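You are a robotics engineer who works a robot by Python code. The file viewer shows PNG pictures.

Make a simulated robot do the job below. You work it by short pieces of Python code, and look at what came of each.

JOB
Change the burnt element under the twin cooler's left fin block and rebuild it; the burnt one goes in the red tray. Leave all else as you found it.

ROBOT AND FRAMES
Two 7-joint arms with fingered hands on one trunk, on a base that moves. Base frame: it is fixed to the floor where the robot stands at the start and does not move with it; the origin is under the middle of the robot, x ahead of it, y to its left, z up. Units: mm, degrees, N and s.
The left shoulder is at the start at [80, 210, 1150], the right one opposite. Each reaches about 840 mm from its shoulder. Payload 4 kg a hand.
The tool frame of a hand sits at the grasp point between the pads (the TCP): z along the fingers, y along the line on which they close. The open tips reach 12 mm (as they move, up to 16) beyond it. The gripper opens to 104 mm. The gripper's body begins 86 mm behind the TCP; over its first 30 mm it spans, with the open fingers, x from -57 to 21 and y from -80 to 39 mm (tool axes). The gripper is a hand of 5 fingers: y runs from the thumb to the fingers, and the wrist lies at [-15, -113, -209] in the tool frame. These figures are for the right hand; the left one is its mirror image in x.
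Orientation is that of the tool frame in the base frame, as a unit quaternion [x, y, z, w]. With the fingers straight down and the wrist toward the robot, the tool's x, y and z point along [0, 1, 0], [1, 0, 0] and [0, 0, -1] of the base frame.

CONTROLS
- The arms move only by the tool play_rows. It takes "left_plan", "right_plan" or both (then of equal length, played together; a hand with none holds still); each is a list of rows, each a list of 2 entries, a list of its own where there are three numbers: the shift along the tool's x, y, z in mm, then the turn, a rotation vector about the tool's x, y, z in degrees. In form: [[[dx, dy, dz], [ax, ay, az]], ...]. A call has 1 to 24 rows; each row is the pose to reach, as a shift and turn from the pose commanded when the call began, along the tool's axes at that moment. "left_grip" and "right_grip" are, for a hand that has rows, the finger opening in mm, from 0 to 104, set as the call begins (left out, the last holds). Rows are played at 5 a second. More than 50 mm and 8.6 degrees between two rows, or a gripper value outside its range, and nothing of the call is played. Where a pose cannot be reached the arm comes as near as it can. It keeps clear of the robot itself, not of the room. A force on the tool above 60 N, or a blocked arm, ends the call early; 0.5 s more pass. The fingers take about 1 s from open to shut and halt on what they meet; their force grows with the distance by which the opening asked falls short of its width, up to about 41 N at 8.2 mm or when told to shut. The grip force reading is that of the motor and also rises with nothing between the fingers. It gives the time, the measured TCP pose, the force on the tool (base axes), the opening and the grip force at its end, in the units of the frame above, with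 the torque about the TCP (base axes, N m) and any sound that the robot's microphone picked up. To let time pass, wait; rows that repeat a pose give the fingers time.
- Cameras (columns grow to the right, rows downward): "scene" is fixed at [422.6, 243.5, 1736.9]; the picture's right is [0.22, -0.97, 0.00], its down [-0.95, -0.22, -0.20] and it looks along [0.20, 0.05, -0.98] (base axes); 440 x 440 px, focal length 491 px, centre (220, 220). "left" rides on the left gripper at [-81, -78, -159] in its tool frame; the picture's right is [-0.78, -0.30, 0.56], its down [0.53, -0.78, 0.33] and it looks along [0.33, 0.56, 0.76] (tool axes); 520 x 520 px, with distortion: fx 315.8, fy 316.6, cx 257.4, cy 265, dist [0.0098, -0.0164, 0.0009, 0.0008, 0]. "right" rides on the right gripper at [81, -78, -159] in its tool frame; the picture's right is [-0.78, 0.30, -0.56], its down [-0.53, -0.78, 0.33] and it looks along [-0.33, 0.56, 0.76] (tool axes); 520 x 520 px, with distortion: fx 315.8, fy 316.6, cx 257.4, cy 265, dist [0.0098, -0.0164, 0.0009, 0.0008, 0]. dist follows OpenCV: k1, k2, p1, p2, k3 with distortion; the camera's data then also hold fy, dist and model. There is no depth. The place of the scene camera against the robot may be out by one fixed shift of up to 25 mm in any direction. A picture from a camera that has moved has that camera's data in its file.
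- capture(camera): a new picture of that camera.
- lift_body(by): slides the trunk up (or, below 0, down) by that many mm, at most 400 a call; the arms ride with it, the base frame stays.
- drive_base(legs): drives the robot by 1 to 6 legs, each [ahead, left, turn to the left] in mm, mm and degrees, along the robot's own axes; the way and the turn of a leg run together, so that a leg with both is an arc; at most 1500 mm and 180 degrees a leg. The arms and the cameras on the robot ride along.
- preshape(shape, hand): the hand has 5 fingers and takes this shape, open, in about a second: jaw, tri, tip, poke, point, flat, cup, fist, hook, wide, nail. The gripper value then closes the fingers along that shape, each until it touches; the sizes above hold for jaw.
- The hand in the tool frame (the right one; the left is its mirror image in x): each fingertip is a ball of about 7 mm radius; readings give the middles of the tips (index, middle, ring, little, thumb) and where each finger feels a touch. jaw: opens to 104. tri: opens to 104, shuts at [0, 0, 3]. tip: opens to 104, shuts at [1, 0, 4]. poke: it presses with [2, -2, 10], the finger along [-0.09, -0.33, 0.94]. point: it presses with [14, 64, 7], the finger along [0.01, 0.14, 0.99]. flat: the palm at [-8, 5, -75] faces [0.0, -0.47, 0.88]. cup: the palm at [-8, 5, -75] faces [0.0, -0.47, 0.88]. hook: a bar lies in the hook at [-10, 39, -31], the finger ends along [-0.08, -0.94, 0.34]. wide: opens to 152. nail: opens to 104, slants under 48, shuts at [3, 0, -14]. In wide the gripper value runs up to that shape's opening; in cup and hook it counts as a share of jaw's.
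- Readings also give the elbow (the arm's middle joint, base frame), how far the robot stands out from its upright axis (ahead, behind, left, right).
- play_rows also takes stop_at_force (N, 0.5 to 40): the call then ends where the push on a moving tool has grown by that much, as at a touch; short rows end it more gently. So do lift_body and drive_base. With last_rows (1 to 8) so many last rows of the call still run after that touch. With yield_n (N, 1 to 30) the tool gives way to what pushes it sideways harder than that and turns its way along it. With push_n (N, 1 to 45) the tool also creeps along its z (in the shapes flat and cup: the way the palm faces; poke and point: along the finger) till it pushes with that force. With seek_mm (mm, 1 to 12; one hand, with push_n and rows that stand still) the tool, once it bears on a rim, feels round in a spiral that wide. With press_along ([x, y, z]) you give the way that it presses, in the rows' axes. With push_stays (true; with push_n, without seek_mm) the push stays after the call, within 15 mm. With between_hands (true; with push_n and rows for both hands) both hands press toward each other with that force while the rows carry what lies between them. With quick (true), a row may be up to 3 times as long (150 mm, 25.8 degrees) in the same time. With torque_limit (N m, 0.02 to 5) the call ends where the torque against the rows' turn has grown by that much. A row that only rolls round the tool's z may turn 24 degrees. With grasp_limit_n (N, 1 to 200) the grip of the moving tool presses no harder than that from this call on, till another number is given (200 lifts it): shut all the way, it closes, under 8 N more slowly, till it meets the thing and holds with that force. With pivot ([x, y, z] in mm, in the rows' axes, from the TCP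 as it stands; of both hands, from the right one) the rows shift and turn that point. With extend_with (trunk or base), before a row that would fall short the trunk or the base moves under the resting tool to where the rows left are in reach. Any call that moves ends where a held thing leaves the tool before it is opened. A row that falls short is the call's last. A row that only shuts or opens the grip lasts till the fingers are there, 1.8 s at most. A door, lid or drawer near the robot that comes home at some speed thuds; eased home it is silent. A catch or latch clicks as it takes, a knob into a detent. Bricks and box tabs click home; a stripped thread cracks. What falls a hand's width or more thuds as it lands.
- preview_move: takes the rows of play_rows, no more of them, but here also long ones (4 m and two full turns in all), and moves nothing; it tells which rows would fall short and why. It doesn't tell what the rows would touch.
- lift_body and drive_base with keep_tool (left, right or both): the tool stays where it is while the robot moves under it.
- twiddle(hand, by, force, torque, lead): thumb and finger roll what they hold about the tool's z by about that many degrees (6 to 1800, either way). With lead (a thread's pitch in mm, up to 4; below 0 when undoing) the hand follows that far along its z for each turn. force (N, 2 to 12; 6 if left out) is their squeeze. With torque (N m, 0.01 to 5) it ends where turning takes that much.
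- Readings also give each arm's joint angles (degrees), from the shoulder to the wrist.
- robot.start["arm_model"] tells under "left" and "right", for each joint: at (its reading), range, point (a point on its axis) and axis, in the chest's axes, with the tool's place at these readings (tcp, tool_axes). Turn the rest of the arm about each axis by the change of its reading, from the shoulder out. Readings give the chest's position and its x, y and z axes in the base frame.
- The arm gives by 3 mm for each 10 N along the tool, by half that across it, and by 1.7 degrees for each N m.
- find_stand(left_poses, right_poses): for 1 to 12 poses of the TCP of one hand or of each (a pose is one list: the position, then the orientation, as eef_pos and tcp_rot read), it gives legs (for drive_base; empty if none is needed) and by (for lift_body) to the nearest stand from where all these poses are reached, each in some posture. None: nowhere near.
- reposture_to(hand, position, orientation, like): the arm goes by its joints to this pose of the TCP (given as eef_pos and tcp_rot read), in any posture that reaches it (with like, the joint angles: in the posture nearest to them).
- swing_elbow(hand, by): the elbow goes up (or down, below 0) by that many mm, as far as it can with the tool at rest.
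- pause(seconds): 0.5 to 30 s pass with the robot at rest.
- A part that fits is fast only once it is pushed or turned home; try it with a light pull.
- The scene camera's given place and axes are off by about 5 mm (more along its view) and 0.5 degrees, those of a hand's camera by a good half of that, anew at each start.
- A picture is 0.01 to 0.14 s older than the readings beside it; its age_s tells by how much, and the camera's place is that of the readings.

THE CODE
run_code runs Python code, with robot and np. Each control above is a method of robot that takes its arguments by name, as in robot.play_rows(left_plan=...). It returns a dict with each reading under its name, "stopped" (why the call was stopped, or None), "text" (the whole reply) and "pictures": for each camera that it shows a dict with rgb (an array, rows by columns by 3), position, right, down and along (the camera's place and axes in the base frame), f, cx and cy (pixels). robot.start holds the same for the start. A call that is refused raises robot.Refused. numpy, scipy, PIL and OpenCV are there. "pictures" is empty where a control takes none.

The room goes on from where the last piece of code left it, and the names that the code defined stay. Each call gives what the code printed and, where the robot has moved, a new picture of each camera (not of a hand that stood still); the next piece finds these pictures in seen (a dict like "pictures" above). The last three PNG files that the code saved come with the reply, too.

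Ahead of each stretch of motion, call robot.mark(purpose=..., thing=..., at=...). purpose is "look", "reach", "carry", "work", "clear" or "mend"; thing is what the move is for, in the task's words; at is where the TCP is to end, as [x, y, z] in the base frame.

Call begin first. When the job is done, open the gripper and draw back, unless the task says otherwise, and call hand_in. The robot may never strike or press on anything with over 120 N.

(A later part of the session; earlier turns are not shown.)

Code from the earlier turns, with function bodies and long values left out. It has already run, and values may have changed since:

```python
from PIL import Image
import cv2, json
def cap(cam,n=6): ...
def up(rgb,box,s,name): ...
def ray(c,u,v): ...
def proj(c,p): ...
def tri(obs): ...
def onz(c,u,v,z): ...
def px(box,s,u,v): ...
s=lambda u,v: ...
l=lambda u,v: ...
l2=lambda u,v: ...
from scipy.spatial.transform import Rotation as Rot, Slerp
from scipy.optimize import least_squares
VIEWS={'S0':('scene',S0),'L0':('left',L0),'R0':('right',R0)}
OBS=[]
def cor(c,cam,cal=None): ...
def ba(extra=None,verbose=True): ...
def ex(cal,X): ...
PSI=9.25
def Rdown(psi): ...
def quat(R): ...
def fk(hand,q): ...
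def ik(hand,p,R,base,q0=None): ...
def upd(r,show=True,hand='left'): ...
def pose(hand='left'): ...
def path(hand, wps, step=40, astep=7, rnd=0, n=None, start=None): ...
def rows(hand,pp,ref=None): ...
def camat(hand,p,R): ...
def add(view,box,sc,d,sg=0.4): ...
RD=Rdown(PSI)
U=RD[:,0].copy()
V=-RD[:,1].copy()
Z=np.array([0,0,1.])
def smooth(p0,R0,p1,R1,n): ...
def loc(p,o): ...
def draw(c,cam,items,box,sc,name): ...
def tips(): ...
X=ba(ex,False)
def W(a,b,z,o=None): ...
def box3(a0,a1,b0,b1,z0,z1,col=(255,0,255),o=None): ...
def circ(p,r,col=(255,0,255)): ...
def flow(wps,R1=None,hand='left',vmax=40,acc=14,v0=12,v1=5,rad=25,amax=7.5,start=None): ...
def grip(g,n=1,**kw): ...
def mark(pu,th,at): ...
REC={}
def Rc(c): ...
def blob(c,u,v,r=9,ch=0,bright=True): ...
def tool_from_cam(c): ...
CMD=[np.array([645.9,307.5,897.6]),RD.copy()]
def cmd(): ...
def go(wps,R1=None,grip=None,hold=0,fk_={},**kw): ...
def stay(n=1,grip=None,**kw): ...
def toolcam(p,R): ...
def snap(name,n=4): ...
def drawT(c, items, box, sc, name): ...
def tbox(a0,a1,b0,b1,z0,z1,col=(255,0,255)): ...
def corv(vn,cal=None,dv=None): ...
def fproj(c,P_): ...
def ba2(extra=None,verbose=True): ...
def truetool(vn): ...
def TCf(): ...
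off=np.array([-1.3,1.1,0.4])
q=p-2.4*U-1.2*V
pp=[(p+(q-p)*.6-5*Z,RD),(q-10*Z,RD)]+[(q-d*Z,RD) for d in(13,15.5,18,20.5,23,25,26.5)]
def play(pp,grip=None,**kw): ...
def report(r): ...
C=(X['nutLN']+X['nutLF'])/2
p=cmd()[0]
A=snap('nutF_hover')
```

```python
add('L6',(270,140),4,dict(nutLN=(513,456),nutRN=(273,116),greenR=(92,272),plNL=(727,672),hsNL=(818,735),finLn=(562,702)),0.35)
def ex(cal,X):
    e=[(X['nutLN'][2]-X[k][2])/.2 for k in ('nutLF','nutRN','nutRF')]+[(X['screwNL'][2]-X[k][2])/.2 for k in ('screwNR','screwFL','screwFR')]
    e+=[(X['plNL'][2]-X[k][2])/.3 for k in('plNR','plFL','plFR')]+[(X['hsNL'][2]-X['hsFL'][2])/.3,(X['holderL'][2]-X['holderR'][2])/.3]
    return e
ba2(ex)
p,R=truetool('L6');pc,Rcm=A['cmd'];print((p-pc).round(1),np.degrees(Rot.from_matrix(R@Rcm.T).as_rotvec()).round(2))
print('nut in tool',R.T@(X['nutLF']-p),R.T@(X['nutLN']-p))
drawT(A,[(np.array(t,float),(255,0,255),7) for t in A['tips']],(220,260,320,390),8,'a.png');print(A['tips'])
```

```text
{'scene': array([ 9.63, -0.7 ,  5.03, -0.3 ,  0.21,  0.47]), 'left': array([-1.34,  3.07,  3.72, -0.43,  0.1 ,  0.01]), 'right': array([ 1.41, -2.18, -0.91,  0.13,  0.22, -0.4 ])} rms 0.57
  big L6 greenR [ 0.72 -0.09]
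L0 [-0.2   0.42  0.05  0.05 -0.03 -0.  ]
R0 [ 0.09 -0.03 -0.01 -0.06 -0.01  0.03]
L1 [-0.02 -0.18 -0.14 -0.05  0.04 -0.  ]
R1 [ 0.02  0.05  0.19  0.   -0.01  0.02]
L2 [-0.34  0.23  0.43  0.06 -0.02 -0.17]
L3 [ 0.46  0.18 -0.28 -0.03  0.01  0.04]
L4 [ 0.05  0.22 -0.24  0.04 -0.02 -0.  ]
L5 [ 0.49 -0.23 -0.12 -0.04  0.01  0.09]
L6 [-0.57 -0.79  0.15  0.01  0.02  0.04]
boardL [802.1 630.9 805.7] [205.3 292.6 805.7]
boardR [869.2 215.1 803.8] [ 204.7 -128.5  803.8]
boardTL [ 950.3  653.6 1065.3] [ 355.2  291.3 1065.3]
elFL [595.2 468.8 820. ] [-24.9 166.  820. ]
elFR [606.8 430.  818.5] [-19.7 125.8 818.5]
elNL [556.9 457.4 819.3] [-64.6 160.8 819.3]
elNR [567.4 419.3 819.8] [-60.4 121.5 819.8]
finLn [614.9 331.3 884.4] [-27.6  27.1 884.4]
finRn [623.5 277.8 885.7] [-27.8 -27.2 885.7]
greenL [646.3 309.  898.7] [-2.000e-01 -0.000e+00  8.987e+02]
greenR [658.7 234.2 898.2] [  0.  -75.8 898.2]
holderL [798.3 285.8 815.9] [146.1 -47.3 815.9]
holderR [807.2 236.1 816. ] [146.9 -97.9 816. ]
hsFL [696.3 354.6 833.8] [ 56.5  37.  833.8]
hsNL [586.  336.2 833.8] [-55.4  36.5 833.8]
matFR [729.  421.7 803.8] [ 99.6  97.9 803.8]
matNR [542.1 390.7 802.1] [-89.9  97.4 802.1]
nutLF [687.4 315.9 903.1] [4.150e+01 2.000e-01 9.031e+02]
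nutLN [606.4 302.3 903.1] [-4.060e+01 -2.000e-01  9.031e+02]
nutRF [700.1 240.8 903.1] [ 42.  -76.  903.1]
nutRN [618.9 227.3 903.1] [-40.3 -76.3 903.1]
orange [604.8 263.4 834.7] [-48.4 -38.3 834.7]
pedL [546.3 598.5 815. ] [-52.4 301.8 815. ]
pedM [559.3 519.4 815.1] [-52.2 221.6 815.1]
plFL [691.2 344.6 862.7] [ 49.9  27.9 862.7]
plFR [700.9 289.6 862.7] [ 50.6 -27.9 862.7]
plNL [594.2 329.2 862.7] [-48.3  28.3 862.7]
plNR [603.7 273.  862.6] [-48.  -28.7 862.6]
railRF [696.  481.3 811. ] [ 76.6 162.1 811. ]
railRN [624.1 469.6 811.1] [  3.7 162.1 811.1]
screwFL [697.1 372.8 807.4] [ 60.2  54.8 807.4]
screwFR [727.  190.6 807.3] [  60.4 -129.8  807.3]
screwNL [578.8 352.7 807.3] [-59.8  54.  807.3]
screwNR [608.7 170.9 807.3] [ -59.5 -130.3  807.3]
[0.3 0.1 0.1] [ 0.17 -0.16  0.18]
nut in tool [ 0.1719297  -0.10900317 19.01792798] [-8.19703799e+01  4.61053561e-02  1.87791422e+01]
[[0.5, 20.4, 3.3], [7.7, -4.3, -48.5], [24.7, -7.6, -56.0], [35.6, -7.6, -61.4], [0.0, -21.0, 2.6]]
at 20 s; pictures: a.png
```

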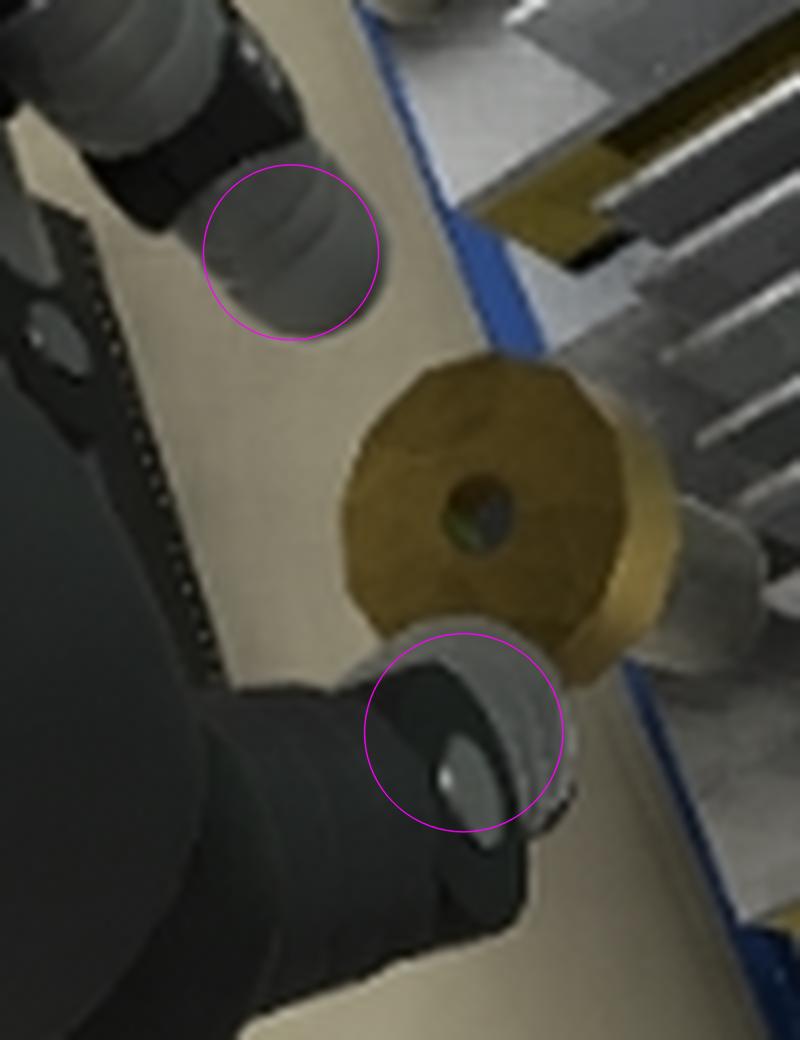

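```python
C=(X['nutLN']+X['nutLF'])/2;C[2]=0
CMD[1]=Rot.from_rotvec(np.radians([.2,-.12,.08])).as_matrix()@CMD[1]
p=cmd()[0];NF=np.array([p[0],p[1],0])+0.1*U
r=play([(NF+z*Z,RD) for z in(921,917,910,904,901.7)],grip=36)
A=snap('nutF_0')
mark('work','far thumb nut of the left fin block',NF+908*Z)
r=upd(robot.twiddle(hand='left',by=-360,lead=-1.0,force=8),False);report(r);print(r['text'][:600])
B=snap('nutF_1')
Image.fromarray(np.hstack([cv2.resize(c_['rgb'][260:380,220:330],None,fx=6,fy=6,interpolation=cv2.INTER_LANCZOS4) for c_ in(A,B)])).save('a.png')
```

```text
t 21.7 stop=None cmd [687.  315.6 901.7] meas-cmd [ 0.4  0.2 -0.6] rot [-0.34 -0.03  0.27] F [0.3, 0.4, 0.1] T [-0.02, 0.0, -0.02] gap 36.3 gf 0.0
t 65.4 stop=None cmd [687.  315.6 901.7] meas-cmd [-0.1  1.5  2.2] rot [-0.58  0.07  0.39] F [0.13, 0.29, -0.39] T [0.0, 0.02, -0.01] gap 32.3 gf 0.0
    {'fingers rolled': -360.0, 'strokes': 6}
time_s: 65.4
left_eef_pos: [686.9, 317.1, 903.9]
left_tcp_rot: [0.996, 0.084, -0.001, 0.005]
left_wrist_force: [0.6, -0.5, 0.5]
left_mean force: [0.13, 0.29, -0.39]
left_ft_torque: [0.0, 0.02, -0.01]
left_finger_gap: 32.3
left_grasp_force: 0.0
left_shape: tip
left_fingertips: [[-0.8, 23.7, 4.2], [7.8, -3.3, -47.9], [24.7, -7.6, -56.0], [35.6, -7.6, -61.4], [0.8, -24.0, 2.6]]
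left_joint angles: [57.0, 67.4, -73.5, 88.4, 96.4, -82.1, -53.4]
left_elbow: [429.0, 571.9, 1028.8]
right_eef_pos: [558.0, -143.0, 1017.6]
right_tcp_rot: [0.708, 0.706, -0.001, 0.0]
right_wrist_force: [0.6, -0.2, -0.1]
rig
at 65 s; pictures: scene, left, a.png
```

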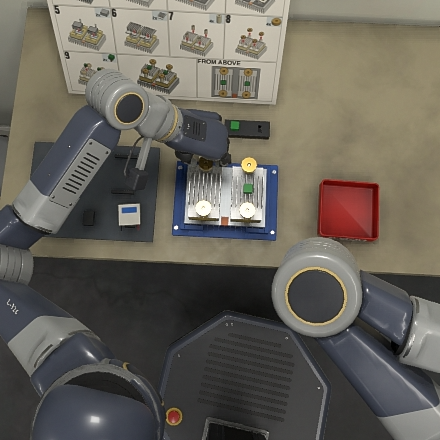

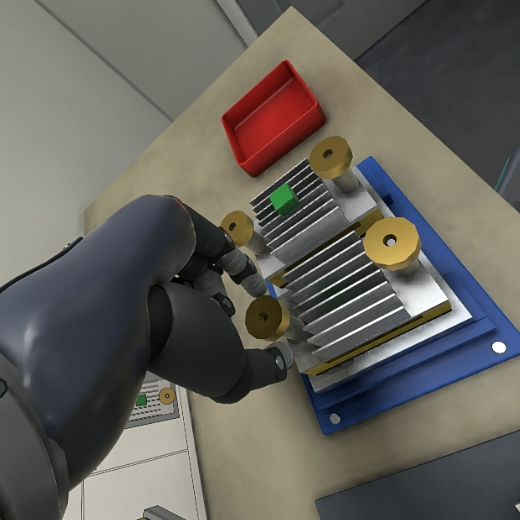

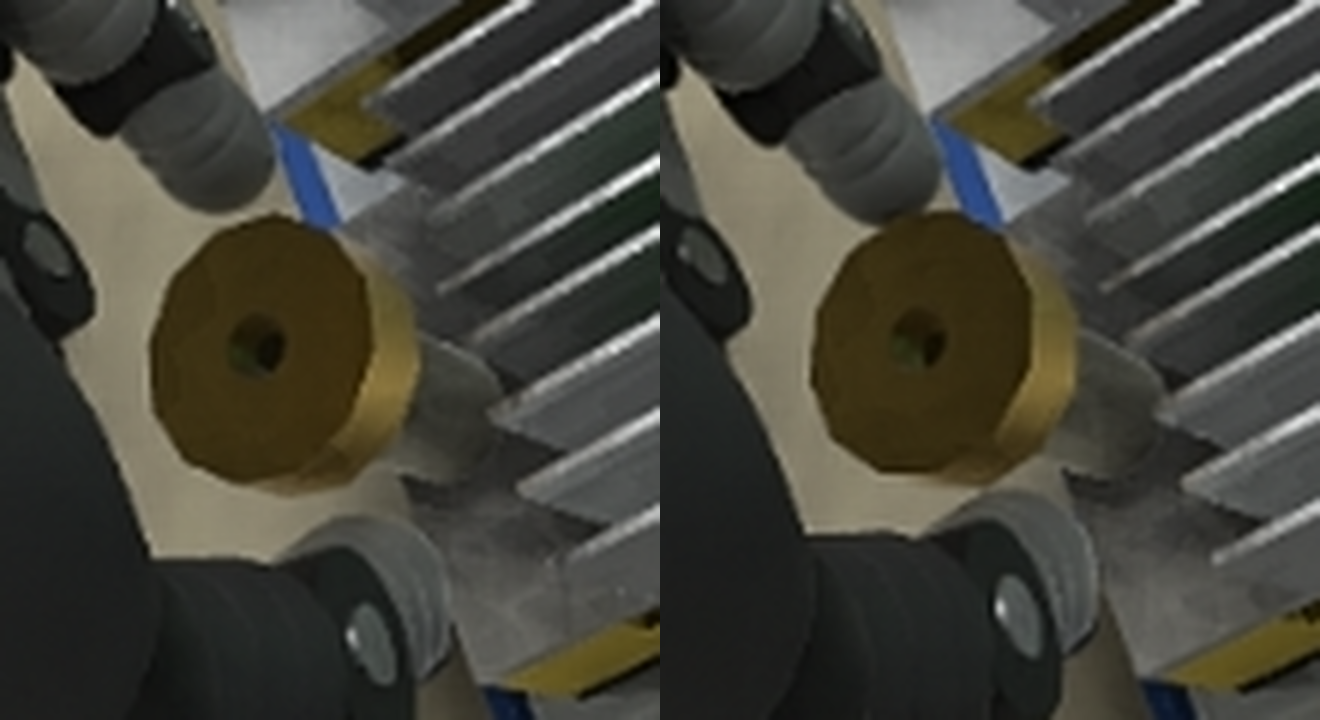

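```python
def gray(c): return cv2.cvtColor(c['rgb'],cv2.COLOR_RGB2GRAY).astype(np.float32)
def shift(A,B,u,v,r=10,init=(0,0),mode=cv2.MOTION_TRANSLATION):
    a,b=gray(A),gray(B);u,v=int(round(u)),int(round(v))
    M=np.array([[1,0,u-r+init[0]],[0,1,v-r+init[1]]],np.float32)
    try: cc,M=cv2.findTransformECC(a[v-r:v+r+1,u-r:u+r+1],b,M,mode,(3,100,1e-5),None,3)
    except cv2.error: return np.array([np.nan,np.nan]),0
    return M@np.array([r,r,1])-[u,v],cc
STATIC=['screwNL','screwFL','nutRN','greenR','hsNL','hsFL','orange','nutRF','nutLN','plNL','finLn','finRn','plFL']
def relpose(A,B,pts3,pA=None,verbose=True):
    """true tool motion from picture A to B, from static 3D points"""
    pA=pA or A['cmd'];cA=cor(toolcam(*pA),'left');cB=cor(toolcam(*B['cmd']),'left');cA0=cor(toolcam(*A['cmd']),'left');good=[]
    for P_ in pts3:
        a=fproj(cA,P_)
        if a.min()<14 or a.max()>505: continue
        d,cc=shift(A,B,*a,init=fproj(cB,P_)-fproj(cA0,P_))
        if cc>0.9: good.append((P_,a+d))
    Pw=np.array([g[0] for g in good]);uv=np.array([g[1] for g in good])
    def f(x): return np.r_[(fproj(cor(toolcam(B['cmd'][0]+x[:3],Rot.from_rotvec(np.radians(x[3:])).as_matrix()@B['cmd'][1]),'left'),Pw)-uv).ravel()/.15,x/[2,2,2,.5,.5,.5]]
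    so=least_squares(f,np.zeros(6),loss='soft_l1');x=so.x
    if verbose: print('n',len(good),'rms %.2f'%(np.sqrt((so.fun[:-6]**2).mean())*.15),'B true - B cmd',x.round(2))
    return B['cmd'][0]+x[:3],Rot.from_rotvec(np.radians(x[3:])).as_matrix()@B['cmd'][1]
SP=[X[k] for k in STATIC]+[W(a,b,885.5) for a in(-28,28) for b in(27,11.5,-11.5,-48.5)]
A=REC['nutF_0'];B=REC['nutF_1']
pB=relpose(A,B,SP)
cA=cor(toolcam(*A['cmd']),'left');cB=cor(toolcam(*pB),'left')
def ellipse_c(c,u,v,r=24):
    im=cv2.resize(c['rgb'][int(v)-r:int(v)+r,int(u)-r:int(u)+r],None,fx=4,fy=4,interpolation=cv2.INTER_CUBIC);return im
a=fproj(cA,X['nutLF']);d,cc=shift(A,B,*a,r=19);print(a,d,cc)
for dz in(0,.5,1,1.5,2): print(dz,fproj(cB,X['nutLF']+dz*Z)-a)
```

```text
n 21 rms 0.21 B true - B cmd [-0.57  1.11  2.42 -0.07  0.34  0.05]
[261.76653148 317.74013312] [ 0.37791443 -1.15029907] 0.9800371000757213
0 [ 1.08194613 -0.61427088]
0.5 [ 0.63274237 -0.78586931]
1 [ 0.18172167 -0.95815896]
1.5 [-0.27112708 -1.13114403]
2 [-0.72581508 -1.30482875]
at 65 s; pictures: none, as the robot has not moved
```

```python
r=upd(robot.twiddle(hand='left',by=-1800,lead=-1.0,force=8),False);report(r)
B=snap('nutF_2');up(B['rgb'],(200,240,360,400),6,'a.png');print(pose()[0],r['left_fingertips'])
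```

```text
t 128.4 stop=None cmd [687.  315.6 901.7] meas-cmd [1.1 1.6 7.7] rot [  -1.42   -0.29 -179.37] F [-0.23, 0.22, -0.38] T [-0.02, 0.0, -0.01] gap 26.8 gf 0.0
    {'fingers rolled': -720.0, 'strokes': 5}
[688.1 317.2 909.4] [[0.6, 21.8, 4.6], [8.4, -4.8, -48.3], [25.4, -7.9, -54.8], [37.1, -8.2, -61.2], [-0.5, -22.7, 3.6]]
at 128 s; pictures: scene, left, a.png
```

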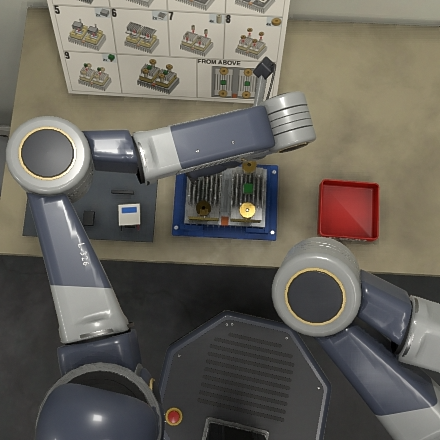

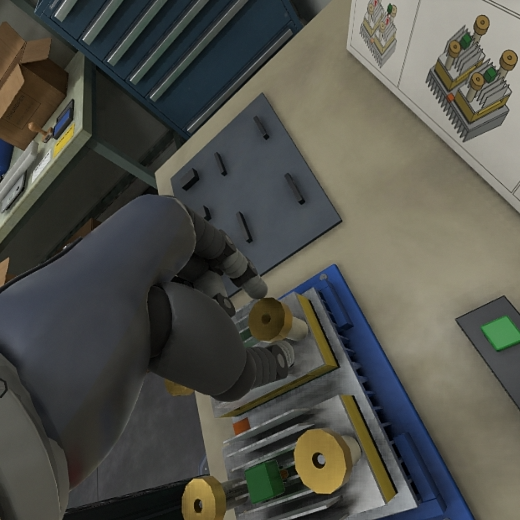

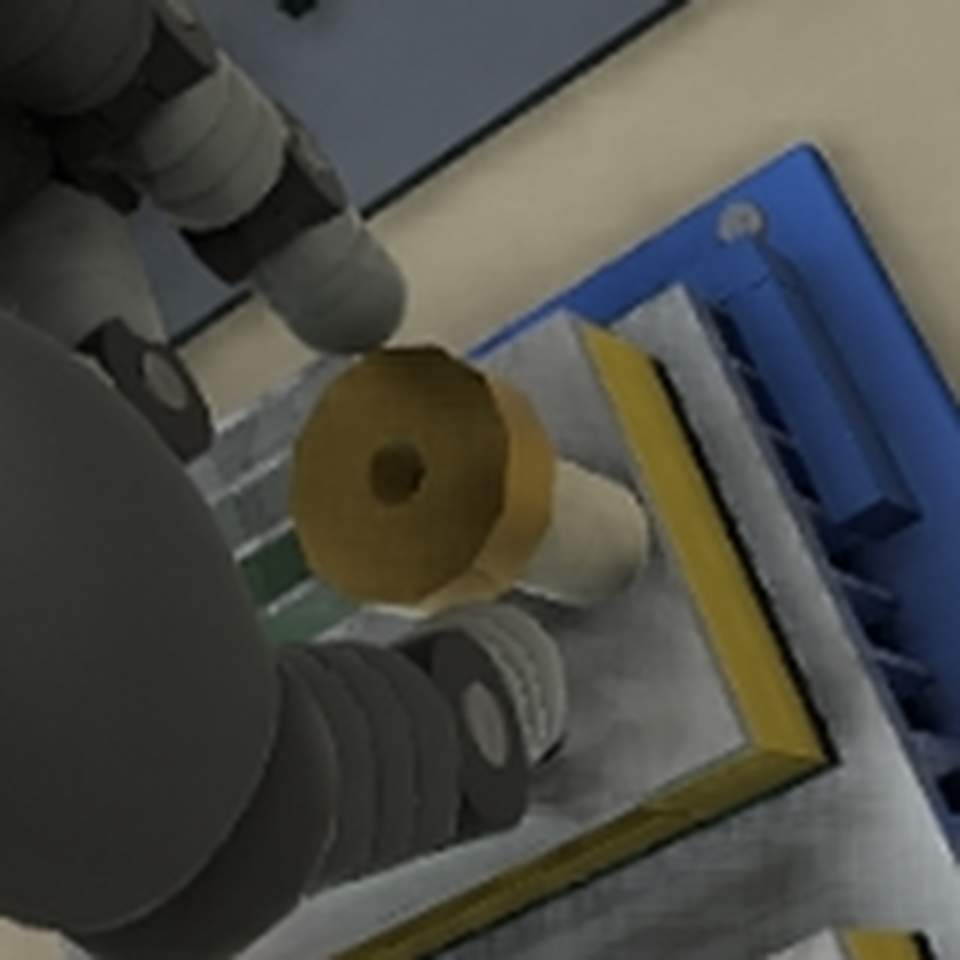

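```python
print(r['text'])
p,R=pose();print(p,R.round(3))
print(tool_from_cam(B))
```

```text
time_s: 128.4
left_eef_pos: [688.1, 317.2, 909.4]
left_tcp_rot: [-0.086, 0.996, -0.001, -0.008]
left_wrist_force: [-0.1, -0.2, 0.2]
left_mean force: [-0.23, 0.22, -0.38]
left_ft_torque: [-0.02, 0.0, -0.01]
left_finger_gap: 26.8
left_grasp_force: 0.0
left_shape: tip
left_fingertips: [[0.6, 21.8, 4.6], [8.4, -4.8, -48.3], [25.4, -7.9, -54.8], [37.1, -8.2, -61.2], [-0.5, -22.7, 3.6]]
left_joint angles: [23.5, 94.6, -100.2, 83.6, 83.0, -115.2, 157.2]
left_elbow: [558.5, 466.3, 1170.0]
right_eef_pos: [558.0, -143.5, 1017.4]
right_tcp_rot: [0.708, 0.706, -0.001, 0.0]
right_wrist_force: [0.9, 0.2, -0.6]
right_mean force: [0.01, 0.07, 0.02]
right_ft_torque: [-0.01, -0.02, 0.01]
right_finger_gap: 103.6
right_grasp_force: 0.0
right_shape: jaw
right_fingertips: [[7.2, 58.0, 2.8], [-11.2, 58.9, 4.5], [-27.9, 58.6, -0.2], [-43.6, 57.2, -18.9], [-0.2, -58.9, 2.5]]
right_joint angles: [-46.2, 100.1, 65.1, 136.5, -77.7, -100.0, -88.1]
right_elbow: [482.9, 134.9, 1187.0]
trunk travel left (down, up): [-521.0, 319.0]
robot x, y, heading: [212.8, 122.8, -0.2]
stands out: [535.0, 270.0, 417.0, 325.0]
chest position: [215.0, 122.5, 1143.6]
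chest axes: [[1.0, -0.0033, -0.0027], [0.0033, 1.0, -0.0005], [0.0027, 0.0005, 1.0]]
fingers rolled: -720.0
strokes: 5
[688.1 317.2 909.4] [[-0.985 -0.171 -0.016]
 [-0.171  0.985 -0.003]
 [ 0.016 -0.001 -1.   ]]
(array([686.33594906, 314.60026685, 908.6886566 ]), array([[-0.98516189, -0.17068754, -0.01793905],
       [-0.17059615,  0.98531948, -0.00651801],
       [ 0.01878824, -0.00336096, -0.99981784]]))
at 128 s; pictures: none, as the robot has not moved
```

```python
VIEWS['L7']=('left',B)
up(B['rgb'],(170,340,430,520),5,'a.png');up(B['rgb'],(160,80,360,280),5,'b.png')
c=cor(B,'left')
for k in('nutRF','nutRN','greenR','screwFL','plFL','plFR','hsFL','matFR','railRF','railRN'): print(k,proj(c,X[k]).round(1))
for dz in(0,2,3,4,6): print(dz,proj(c,X['nutLF']+dz*Z).round(1))
print(px((200,240),6,396,472))
```

```text
nutRF [320.5 457. ]
nutRN [199.2 502.9]
greenR [258.4 480. ]
screwFL [323.7 274.4]
plFL [296.1 289.1]
plFR [328.  360.4]
hsFL [315.6 284.8]
matFR [341.9 217.4]
railRF [294.6 184.7]
railRN [243.2 224.1]
0 [269.7 316.7]
2 [267.9 316.1]
3 [267.  315.8]
4 [266.1 315.4]
6 [264.3 314.8]
(265.5833333333333, 318.25)
at 128 s; pictures: a.png, b.png
```

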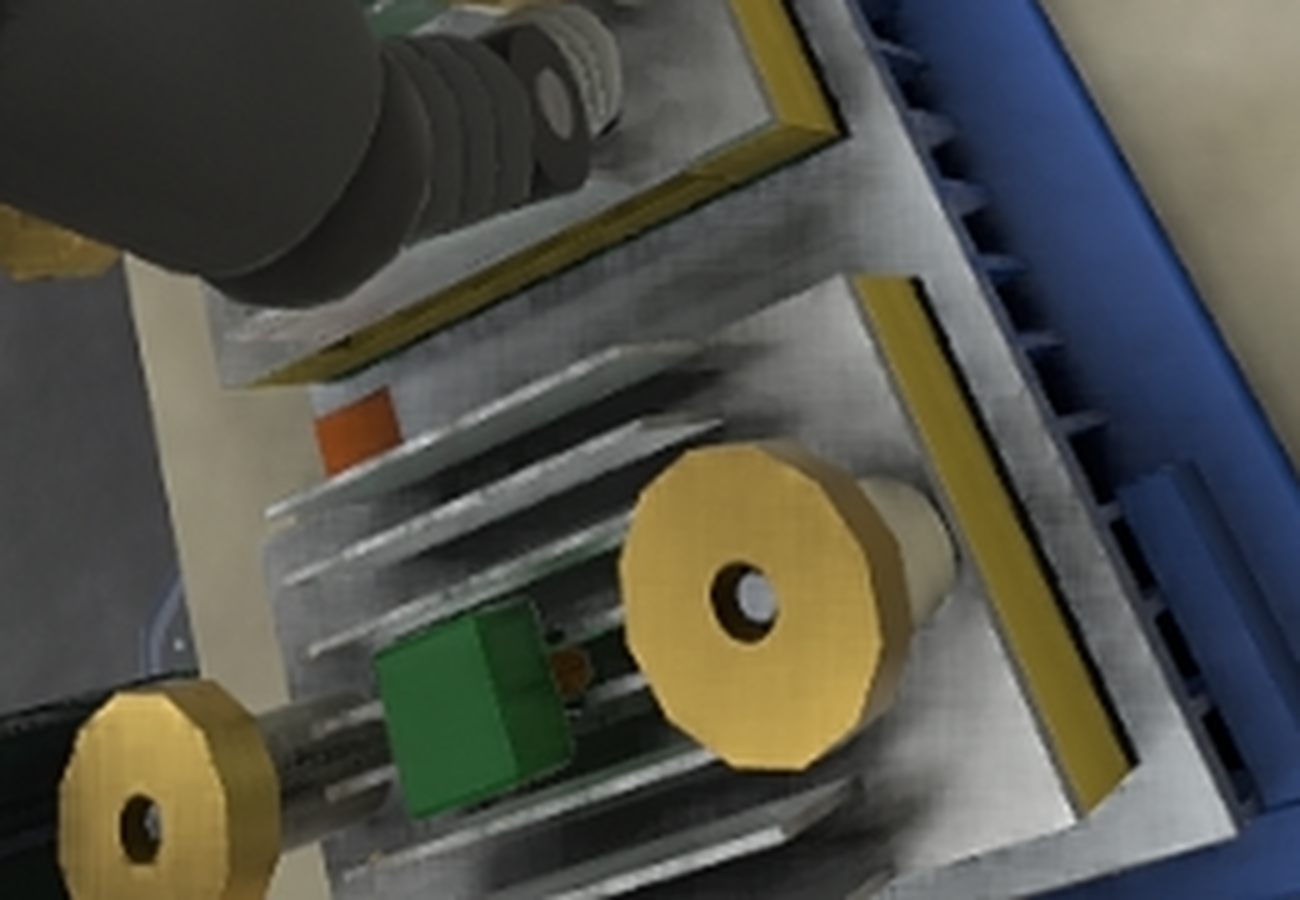

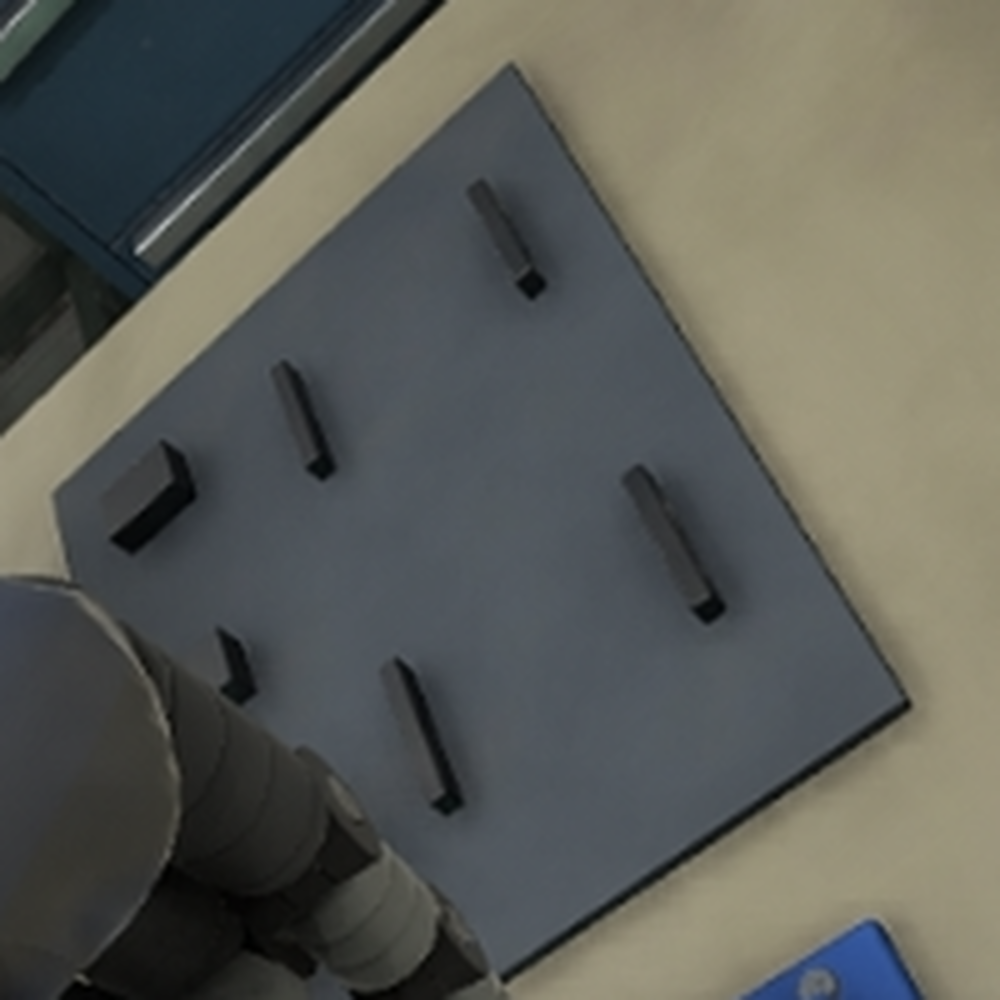

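```python
add('L7',(170,340),5,dict(nutRF=(744,602),nutRN=(141,829),greenR=(447,716),plFR=(774,120),plNR=(222,387)),0.4)
add('L7',(160,80),5,dict(matFR=(908,699),railRF=(664,533),railRN=(417,728),railLF=(502,228),railLN=(299,411),pedL=(137,480)),0.5)
add('L7',(200,240),6,dict(screwFL=(741,221),plFL=(566,312),hsFL=(681,286)),0.4)
add('L1',(260,200),4,dict(railLF=(225,580),railLN=(369,803)),0.5);add('S0',(10,105),4,dict(railLF=(221,192),railLN=(204,334)),0.6)
ba2(ex)
c=corv('L7');print(px((200,240),6,396,472))
for dz in(0,2,3,4,5,6): print(dz,fproj(c,X['nutLF']+dz*Z).round(1))
p,R=truetool('L7');print(p,Rot.from_matrix(R@Rdown(189.25).T).as_rotvec(degrees=True))
```

```text
{'scene': array([10.52, -0.99,  5.96, -0.35,  0.17,  0.56]), 'left': array([-1.32,  2.28,  3.8 , -0.43,  0.18,  0.05]), 'right': array([ 1.71, -1.79, -0.81,  0.08,  0.17, -0.35])} rms 0.64
  big R1 plNR [-2.18 -0.59]
  big L2 plFL [-0.82 -0.52]
  big L2 hsFL [ 0.91 -0.13]
  big L5 greenR [0.02 0.78]
L0 [-0.4   0.45  0.08  0.14 -0.02 -0.03]
R0 [ 0.1  -0.01 -0.01 -0.04 -0.01  0.03]
L1 [-0.07 -0.16 -0.29 -0.03  0.09 -0.06]
R1 [ 0.01  0.    0.19 -0.01  0.    0.01]
L2 [-0.17  0.19  0.28  0.06 -0.02 -0.21]
L3 [ 0.52  0.18 -0.3  -0.03  0.    0.03]
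L4 [-0.16  0.19 -0.25  0.04 -0.01 -0.03]
L5 [ 0.59 -0.24 -0.16 -0.05  0.01  0.09]
L6 [-0.49 -0.94 -0.04  0.    0.04  0.05]
L7 [ 0.13  0.12  0.59  0.04 -0.07  0.12]
boardL [801.6 629.5 806.3] [204.1 291.4 806.3]
boardR [868.1 214.4 803.8] [ 203.1 -129.   803.8]
boardTL [ 947.4  650.7 1065.6] [ 351.5  288.9 1065.6]
elFL [595.1 468.2 820.3] [-25.6 165.4 820.3]
elFR [606.5 429.4 818.8] [-20.5 125.3 818.8]
elNL [556.7 456.9 819.7] [-65.3 160.3 819.7]
elNR [567.  418.7 820.4] [-61.2 121.  820.4]
finLn [614.4 330.8 884.9] [-28.6  26.6 884.9]
finRn [622.8 277.3 886.1] [-28.9 -27.5 886.1]
greenL [645.7 308.4 899. ] [-1.30e+00 -5.00e-01  8.99e+02]
greenR [658.4 233.4 897.7] [-8.000e-01 -7.650e+01  8.977e+02]
holderL [797.4 285.2 816.1] [144.7 -47.8 816.1]
holderR [806.1 235.5 816.2] [145.3 -98.2 816.2]
hsFL [695.  354.  835.2] [ 54.7  36.6 835.2]
hsNL [585.4 335.8 835.1] [-56.4  36.2 835.1]
matFR [728.5 420.9 804.1] [ 98.5  97.3 804.1]
matNR [541.8 390.2 802.7] [-90.7  97.  802.7]
nutLF [686.8 315.3 903.3] [ 4.030e+01 -3.000e-01  9.033e+02]
nutLN [605.9 301.7 903.3] [-4.170e+01 -7.000e-01  9.033e+02]
nutRF [699.3 240.3 903.3] [ 40.6 -76.3 903.3]
nutRN [618.3 226.8 903.3] [-41.5 -76.6 903.3]
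orange [604.3 263.  835. ] [-49.5 -38.6 835. ]
pedL [546.5 598.3 814.7] [-52.7 301.6 814.7]
pedM [559.3 518.8 815.5] [-52.8 221.1 815.5]
plFL [690.1 343.9 864.1] [ 48.2  27.4 864.1]
plFR [699.2 288.9 864.3] [ 48.4 -28.3 864.3]
plNL [593.7 328.8 864.3] [-49.4  28.  864.3]
plNR [602.5 273.4 864.5] [-49.6 -28.1 864.5]
railLF [675.4 598.6 812. ] [ 74.7 281.1 812. ]
railLN [604.5 587.1 811.2] [  2.7 281.2 811.2]
railRF [694.7 480.4 813.1] [ 74.7 161.3 813.1]
railRN [623.9 469.  811.2] [  3.  161.5 811.2]
screwFL [696.6 372.2 807.6] [ 59.1  54.3 807.6]
screwFR [726.1 190.2 807.5] [  59.  -130.1  807.5]
screwNL [578.3 352.2 807.6] [-60.8  53.6 807.6]
screwNR [608.  170.6 807.5] [ -60.7 -130.4  807.5]
(265.5833333333333, 318.25)
0 [268.6 319.6]
2 [266.8 319. ]
3 [265.9 318.7]
4 [265.  318.3]
5 [264. 318.]
6 [263.1 317.7]
[686.51641827 314.62361243 909.2109809 ] [-0.33409735  0.96057055  0.69754438]
at 128 s; pictures: none, as the robot has not moved
```

```python
C=(X['nutLN']+X['nutLF'])/2;C[2]=0
base=(213,123,-0.2,1150)
for k in('nutLF','nutLN'):
    q0=[57,67,-73,88,96,-82,-53]
    for psi in(-110,-80,-50,9,50,80,100,130):
        a=ik('left',X[k],Rdown(psi),base,q0);print(k,psi,*a)
```

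```text
nutLF -110 [  21.   94. -107.   59.  113. -113. -162.] 0.0 [ 565.  452. 1179.]
nutLF -80 [  27.   90. -100.   56.  120. -111. -138.] 0.0 [ 551.  482. 1156.]
nutLF -50 [  36.   85.  -91.   61.  120. -102. -112.] 0.0 [ 521.  523. 1126.]
nutLF 9 [ 57.  72. -79.  87. 101. -78. -55.] 0.0 [ 430.  580. 1055.]
nutLF 50 [ 65.  67. -81. 106.  72. -68.  -3.] 0.0 [ 390.  588. 1030.]
nutLF 80 [ 62.  73. -88. 115.  50. -71.  44.] 0.0 [ 408.  593. 1063.]
nutLF 100 [ 55.  81. -93. 116.  45. -80.  75.] 0.0 [ 447.  584. 1104.]
nutLF 130 [  40.   92. -100.  110.   54.  -93.  112.] 0.0 [ 509.  538. 1167.]
nutLN -110 [  29.   96. -105.   82.  117. -108. -147.] 0.0 [ 544.  490. 1186.]
nutLN -80 [  37.   91.  -99.   81.  122. -104. -125.] 0.0 [ 520.  526. 1157.]
nutLN -50 [  48.   84.  -92.   85.  121.  -95. -101.] 0.0 [ 479.  564. 1121.]
nutLN 9 [ 69.  71. -84. 107.  99. -75. -47.] 0.0 [ 375.  601. 1050.]
nutLN 50 [ 77.  69. -89. 124.  69. -66.   6.] 0.0 [ 337.  607. 1042.]
nutLN 80 [ 69.  77. -96. 132.  46. -72.  57.] 0.0 [ 378.  612. 1088.]
nutLN 100 [  57.   85. -100.  132.   43.  -84.   89.] 0.0 [ 438.  592. 1130.]
nutLN 130 [-87.  69.  90. 126. -75. -65.   3.] 0.0 [ 287.   50. 1043.]
at 128 s; pictures: none, as the robot has not moved
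```

```python
def psi_of(R): return np.degrees(np.arctan2(R[1,0],R[0,0]))
def rollrows(p0,p1,a0,a1,n=None):
    n=n or int(np.ceil(abs(a1-a0)/20.));out=[]
    for i in range(1,n+1):
        t=i/n;t=0.7*t+0.3*(3*t*t-2*t**3);out.append((p0+(p1-p0)*t,Rdown(a0+(a1-a0)*t)))
    return out
CMD[0]=np.array([687.0,315.3,909.2]);CMD[1]=Rdown(189.4)
A0,A1=PSI-90,PSI+90
pp=[cmd()]+rollrows(cmd()[0],np.array([686.8,315.3,905.6]),189.4,A0)
r=play(pp,grip=38)
A=snap('nutF_3');p2,R2=tool_from_cam(A);print((p2-cmd()[0]).round(1),Rot.from_matrix(R2@cmd()[1].T).as_rotvec(degrees=True).round(2))
print(onz(TCf(),257,320,0))
drawT(A,[([np.array([13.3*np.cos(t),13.3*np.sin(t),-1.1]) for t in np.linspace(0,2*np.pi,40)],(255,0,255)),(np.array([0,0,-1.1]),(255,0,255))],(210,260,330,380),7,'a.png')
```

```text
t 137.2 stop=None cmd [686.8 315.3 905.6] meas-cmd [ 0.4  1.6 -1.1] rot [-0.41  1.1   0.16] F [0.3, 0.1, 0.1] T [-0.01, 0.01, 0.0] gap 33.6 gf 0.0
[ 0.7  0.9 -0.9] [-0.4   1.06  0.2 ]
[4.1 1.5 0. ]
at 137 s; pictures: scene, left, a.png
```

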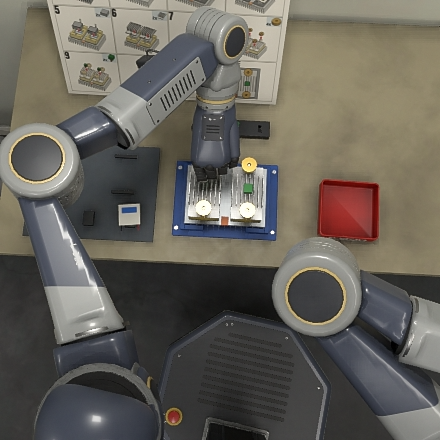

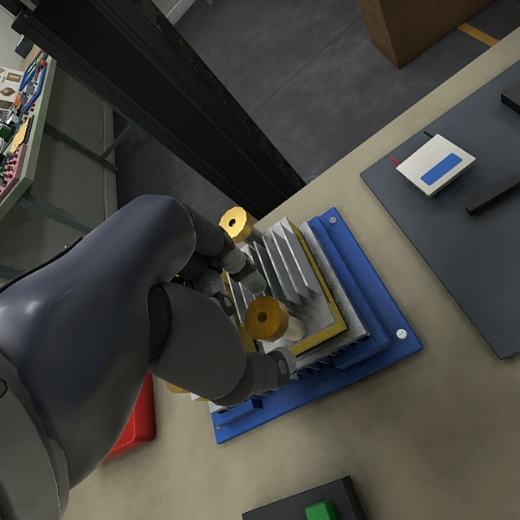

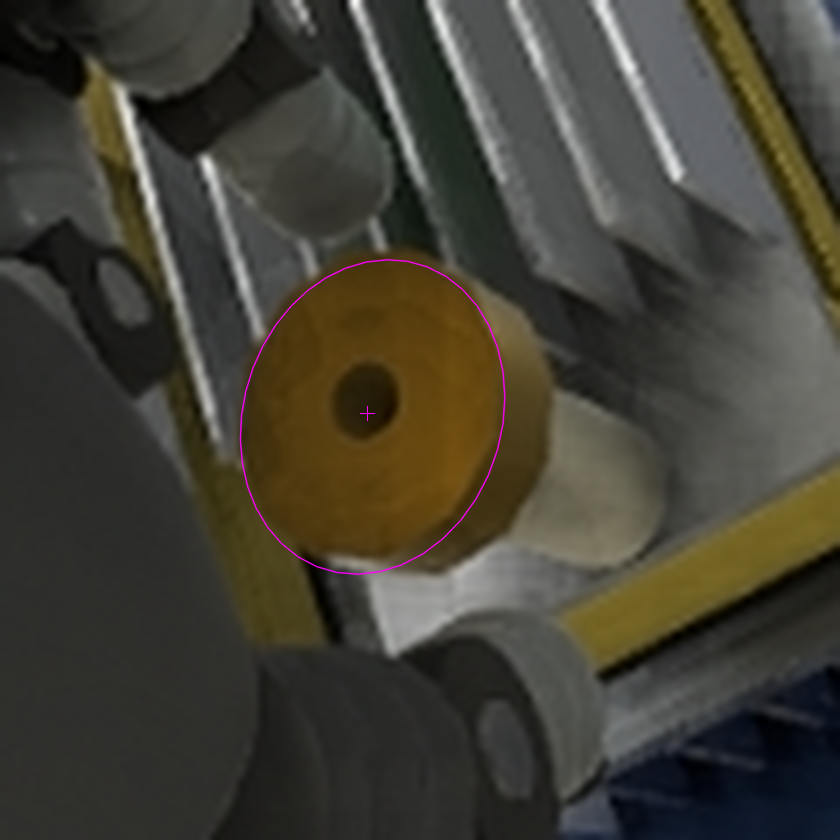

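```python
VIEWS['L8']=('left',A)
up(A['rgb'],(200,190,440,450),4,'a.png');up(A['rgb'],(350,110,520,230),7,'b.png')
```

```text
at 137 s; pictures: a.png, b.png
```

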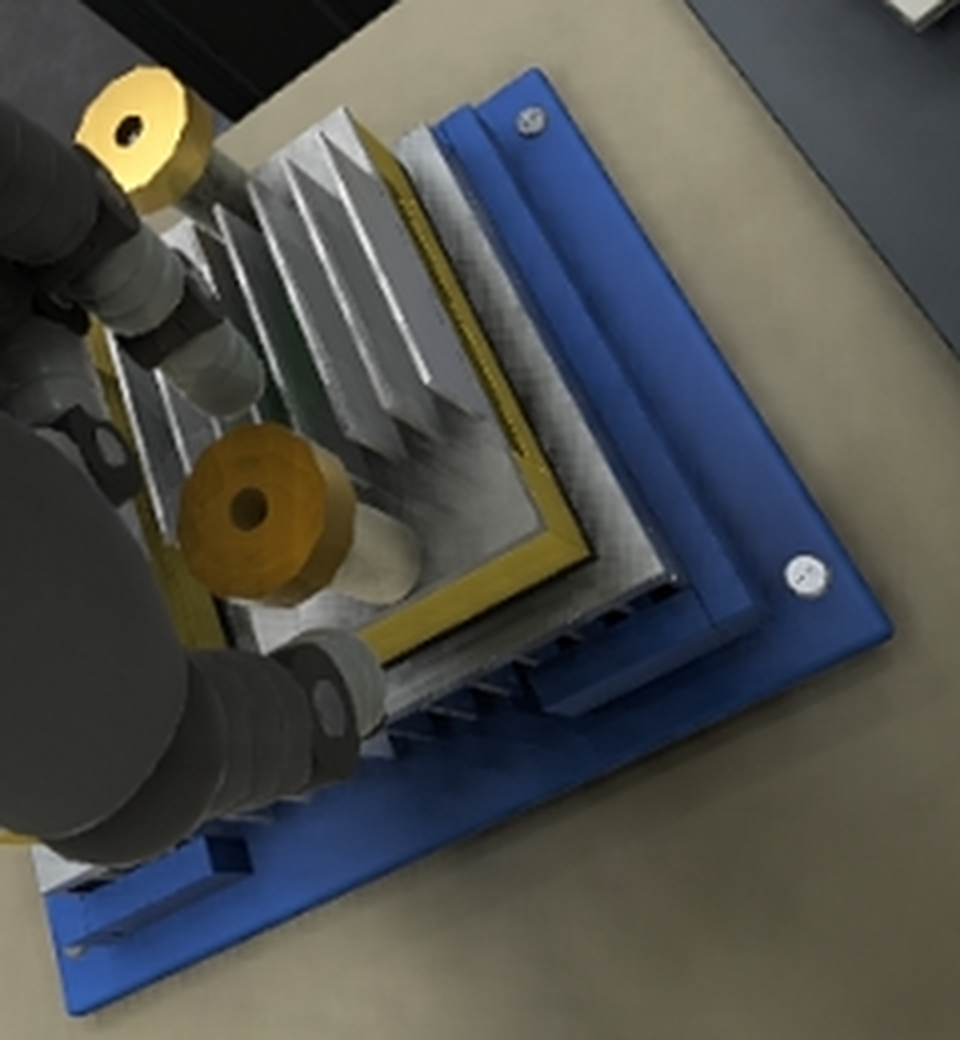

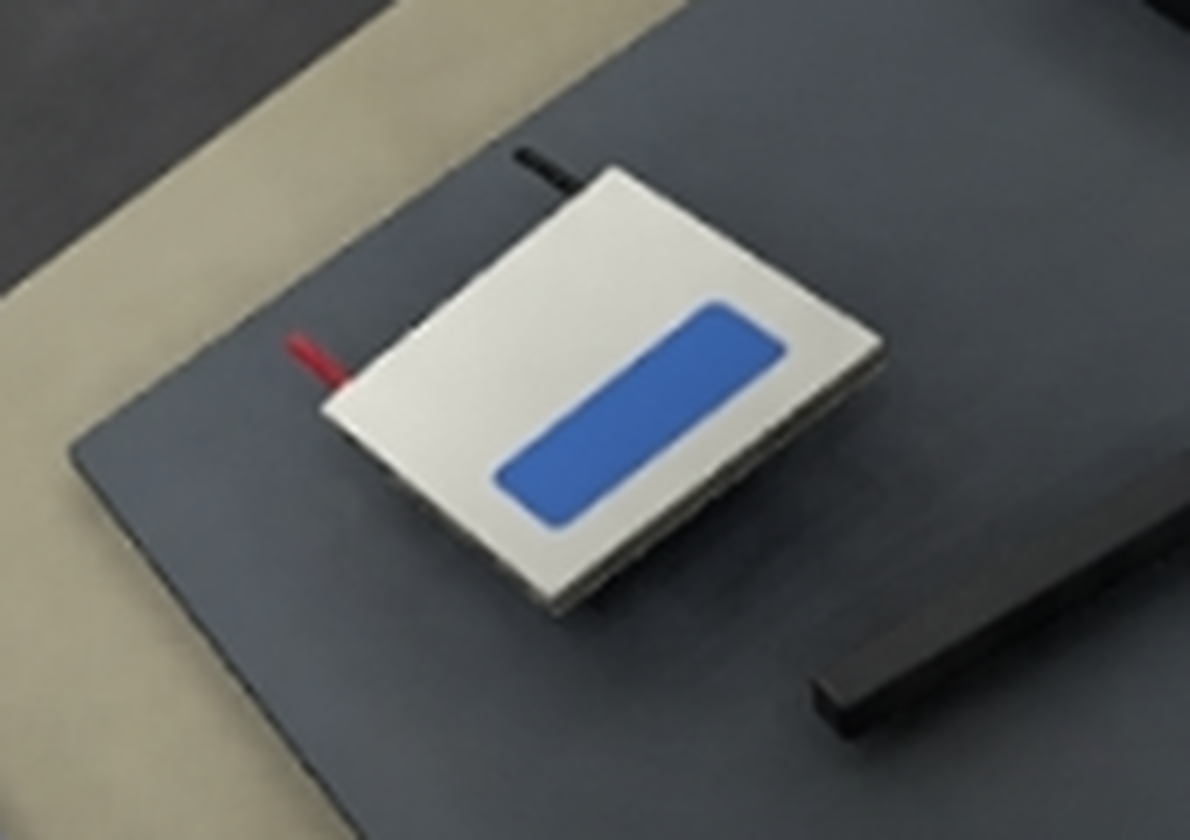

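```python
add('L8',(200,190),4,dict(nutLN=(128,130),screwNL=(531,121),screwFL=(806,576),plFL=(546,527),plNL=(343,107),hsFL=(670,574),finLn=(324,135)),0.4)
add('L8',(350,110),7,dict(elNL=(613,165),elFL=(884,342),elFR=(553,599),elNR=(321,409),matNR=(69,449)),0.35)
OBS[:]=[o for o in OBS if not(o[0]=='R1' and o[1]=='plNR')]
def ex(cal,X):
    e=[(X['nutLN'][2]-X[k][2])/.2 for k in ('nutLF','nutRN','nutRF')]+[(X['screwNL'][2]-X[k][2])/.2 for k in ('screwNR','screwFL','screwFR')]
    e+=[(X['plNL'][2]-X[k][2])/.3 for k in('plNR','plFL','plFR')]+[(X['hsNL'][2]-X['hsFL'][2])/.3,(X['holderL'][2]-X['holderR'][2])/.3]
    e+=[(X['elNL'][2]-X[k][2])/.2 for k in('elNR','elFL','elFR')]+[(X['railRF'][2]-X[k][2])/.2 for k in('railRN','railLF','railLN')]+[(X['pedL'][2]-X['pedM'][2])/.2,(X['matNR'][2]-X['matFR'][2])/.2]
    return e
ba2(ex)
C=(X['nutLN']+X['nutLF'])/2;C[2]=0
p,R=truetool('L8');print('true',p.round(1),'cmd',cmd()[0],Rot.from_matrix(R@cmd()[1].T).as_rotvec(degrees=True).round(2))
c=corv('L8');print(px((210,260),7,365,401))
for dz in(2,3,4): print(dz,fproj(c,X['nutLF']+dz*Z).round(1))
```

```text
{'scene': array([10.07, -1.07,  5.77, -0.35,  0.19,  0.51]), 'left': array([-1.43,  2.63,  3.91, -0.42,  0.19,  0.  ]), 'right': array([ 1.71, -1.84, -0.85,  0.1 ,  0.18, -0.42])} rms 0.68
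  big L2 hsFL [ 0.88 -0.02]
  big L5 greenR [-0.    0.82]
  big L7 pedL [-0.41  1.07]
  big L7 hsFL [ 0.88 -0.34]
  big L8 screwFL [ 0.82 -0.31]
  big L8 finLn [-1.21  0.47]
L0 [-0.34  0.46 -0.02  0.12 -0.01 -0.01]
R0 [ 0.09 -0.04 -0.   -0.05 -0.01  0.02]
L1 [-0.06 -0.13 -0.32 -0.02  0.1  -0.04]
R1 [ 0.02  0.04  0.19 -0.    0.    0.02]
L2 [-0.3   0.34  0.33  0.06 -0.02 -0.21]
L3 [ 0.41  0.21 -0.35 -0.03  0.    0.02]
L4 [-0.16  0.24 -0.32  0.04 -0.02 -0.03]
L5 [ 0.5  -0.19 -0.15 -0.05  0.01  0.08]
L6 [-0.68 -0.68 -0.   -0.02  0.02  0.05]
L7 [ 0.55  0.44  0.46  0.02 -0.05  0.1 ]
L8 [-0.03 -1.05  0.21  0.05  0.02  0.02]
boardL [801.5 629.9 805.9] [204.8 292.2 805.9]
boardR [868.4 214.7 803.6] [ 204.1 -128.3  803.6]
boardTL [ 950.   652.7 1064.6] [ 355.   290.9 1064.6]
elFL [595.1 468.2 819.1] [-24.9 165.9 819.1]
elFR [606.4 429.7 819.1] [-20.  126.1 819.1]
elNL [556.6 457.  819.1] [-64.7 161.  819.1]
elNR [567.7 418.7 819.1] [-59.9 121.4 819.1]
finLn [614.4 331.3 885. ] [-27.9  27.6 885. ]
finRn [623.  277.4 885.7] [-28.  -26.9 885.7]
greenL [645.9 308.6 898.6] [-4.000e-01  2.000e-01  8.986e+02]
greenR [658.7 233.6 897.4] [ 1.000e-01 -7.600e+01  8.974e+02]
holderL [797.6 285.4 815.9] [145.6 -47.1 815.9]
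holderR [806.4 235.7 815.9] [146.2 -97.6 815.9]
hsFL [695.5 354.3 834.1] [ 55.9  37.3 834.1]
hsNL [585.5 335.9 834.1] [-55.7  36.8 834.1]
matFR [728.7 421.2 803.5] [ 99.4  98.  803.5]
matNR [541.4 390.1 803.5] [-90.5  97.4 803.5]
nutLF [687.  315.5 903. ] [4.12e+01 4.00e-01 9.03e+02]
nutLN [606.  301.9 903. ] [-40.9  -0.  903. ]
nutRF [699.6 240.5 903.1] [ 41.6 -75.7 903.1]
nutRN [618.5 226.9 903. ] [-40.6 -76.  903. ]
orange [604.4 263.  834.6] [-48.7 -38.1 834.6]
pedL [546.4 598.4 814.5] [-52.1 302.2 814.5]
pedM [559.2 519.  814.5] [-52.2 221.8 814.5]
plFL [690.3 344.3 863.6] [ 49.1  28.3 863.6]
plFR [699.4 289.1 863.9] [ 49.2 -27.7 863.9]
plNL [593.7 329.1 863.9] [-48.7  28.8 863.9]
plNR [602.6 273.7 864.2] [-48.8 -27.3 864.2]
railLF [675.4 599.  811.4] [ 75.4 282.1 811.4]
railLN [604.4 587.1 811.4] [  3.4 281.7 811.4]
railRF [695.2 480.9 811.4] [ 75.9 162.3 811.4]
railRN [623.9 469.1 811.4] [  3.6 162.1 811.4]
screwFL [696.6 372.3 807.3] [ 59.9  54.9 807.3]
screwFR [726.4 190.2 807.2] [  60.  -129.6  807.2]
screwNL [578.3 352.3 807.3] [-60.1  54.2 807.3]
screwNR [608.2 170.6 807.3] [ -59.8 -130.   807.3]
true [687.5 315.2 904.8] cmd [686.8 315.3 905.6] [-0.35  1.07  0.21]
(261.7142857142857, 316.85714285714283)
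2 [263.2 317.3]
3 [262.2 317. ]
4 [261.3 316.6]
at 137 s; pictures: none, as the robot has not moved
```

```python
CMD[0]=np.array([687.4,315.4,904.8]);CMD[1]=Rot.from_rotvec(np.radians([-.38,1.07,.2])).as_matrix()@CMD[1]
NF=X['nutLF']*[1,1,0];NN=X['nutLN']*[1,1,0]
PITCH=1.1
def undo_stroke(N,z,a0=A0,a1=A1,lim=10):
    p0=N+z*Z;p1=p0+PITCH*(a1-a0)/360*Z;p2=p1+1.6*Z
    pp=[(p0,Rdown(a0))]*5+rollrows(p0,p1,a0,a1)+[(p2,Rdown(a1))]*5
    r=play(pp,grip=0,grasp_limit_n=lim)
    return r,p1[2]
def wind(N,z,a0,a1,g=36):
    return play([(N+z*Z,Rdown(a0))]*2+rollrows(N+z*Z,N+z*Z,a0,a1),grip=g)
zc=905.2
r,zc=undo_stroke(NF,zc)
A=snap('nutF_4');up(A['rgb'],(210,260,330,380),7,'a.png')
```

```text
t 141.6 stop=None cmd [687.  315.5 907.4] meas-cmd [-0.6  0.8 -2.4] rot [-0.07 -0.09  0.24] F [2.65, 1.12, -3.26] T [0.01, 0.0, -0.01] gap 19.0 gf 10.1
    {'left_touch': [[0.5, 12.3, 4.7], None, None, None, [-1.2, -12.3, 3.0]]}
at 142 s; pictures: scene, left, a.png
```

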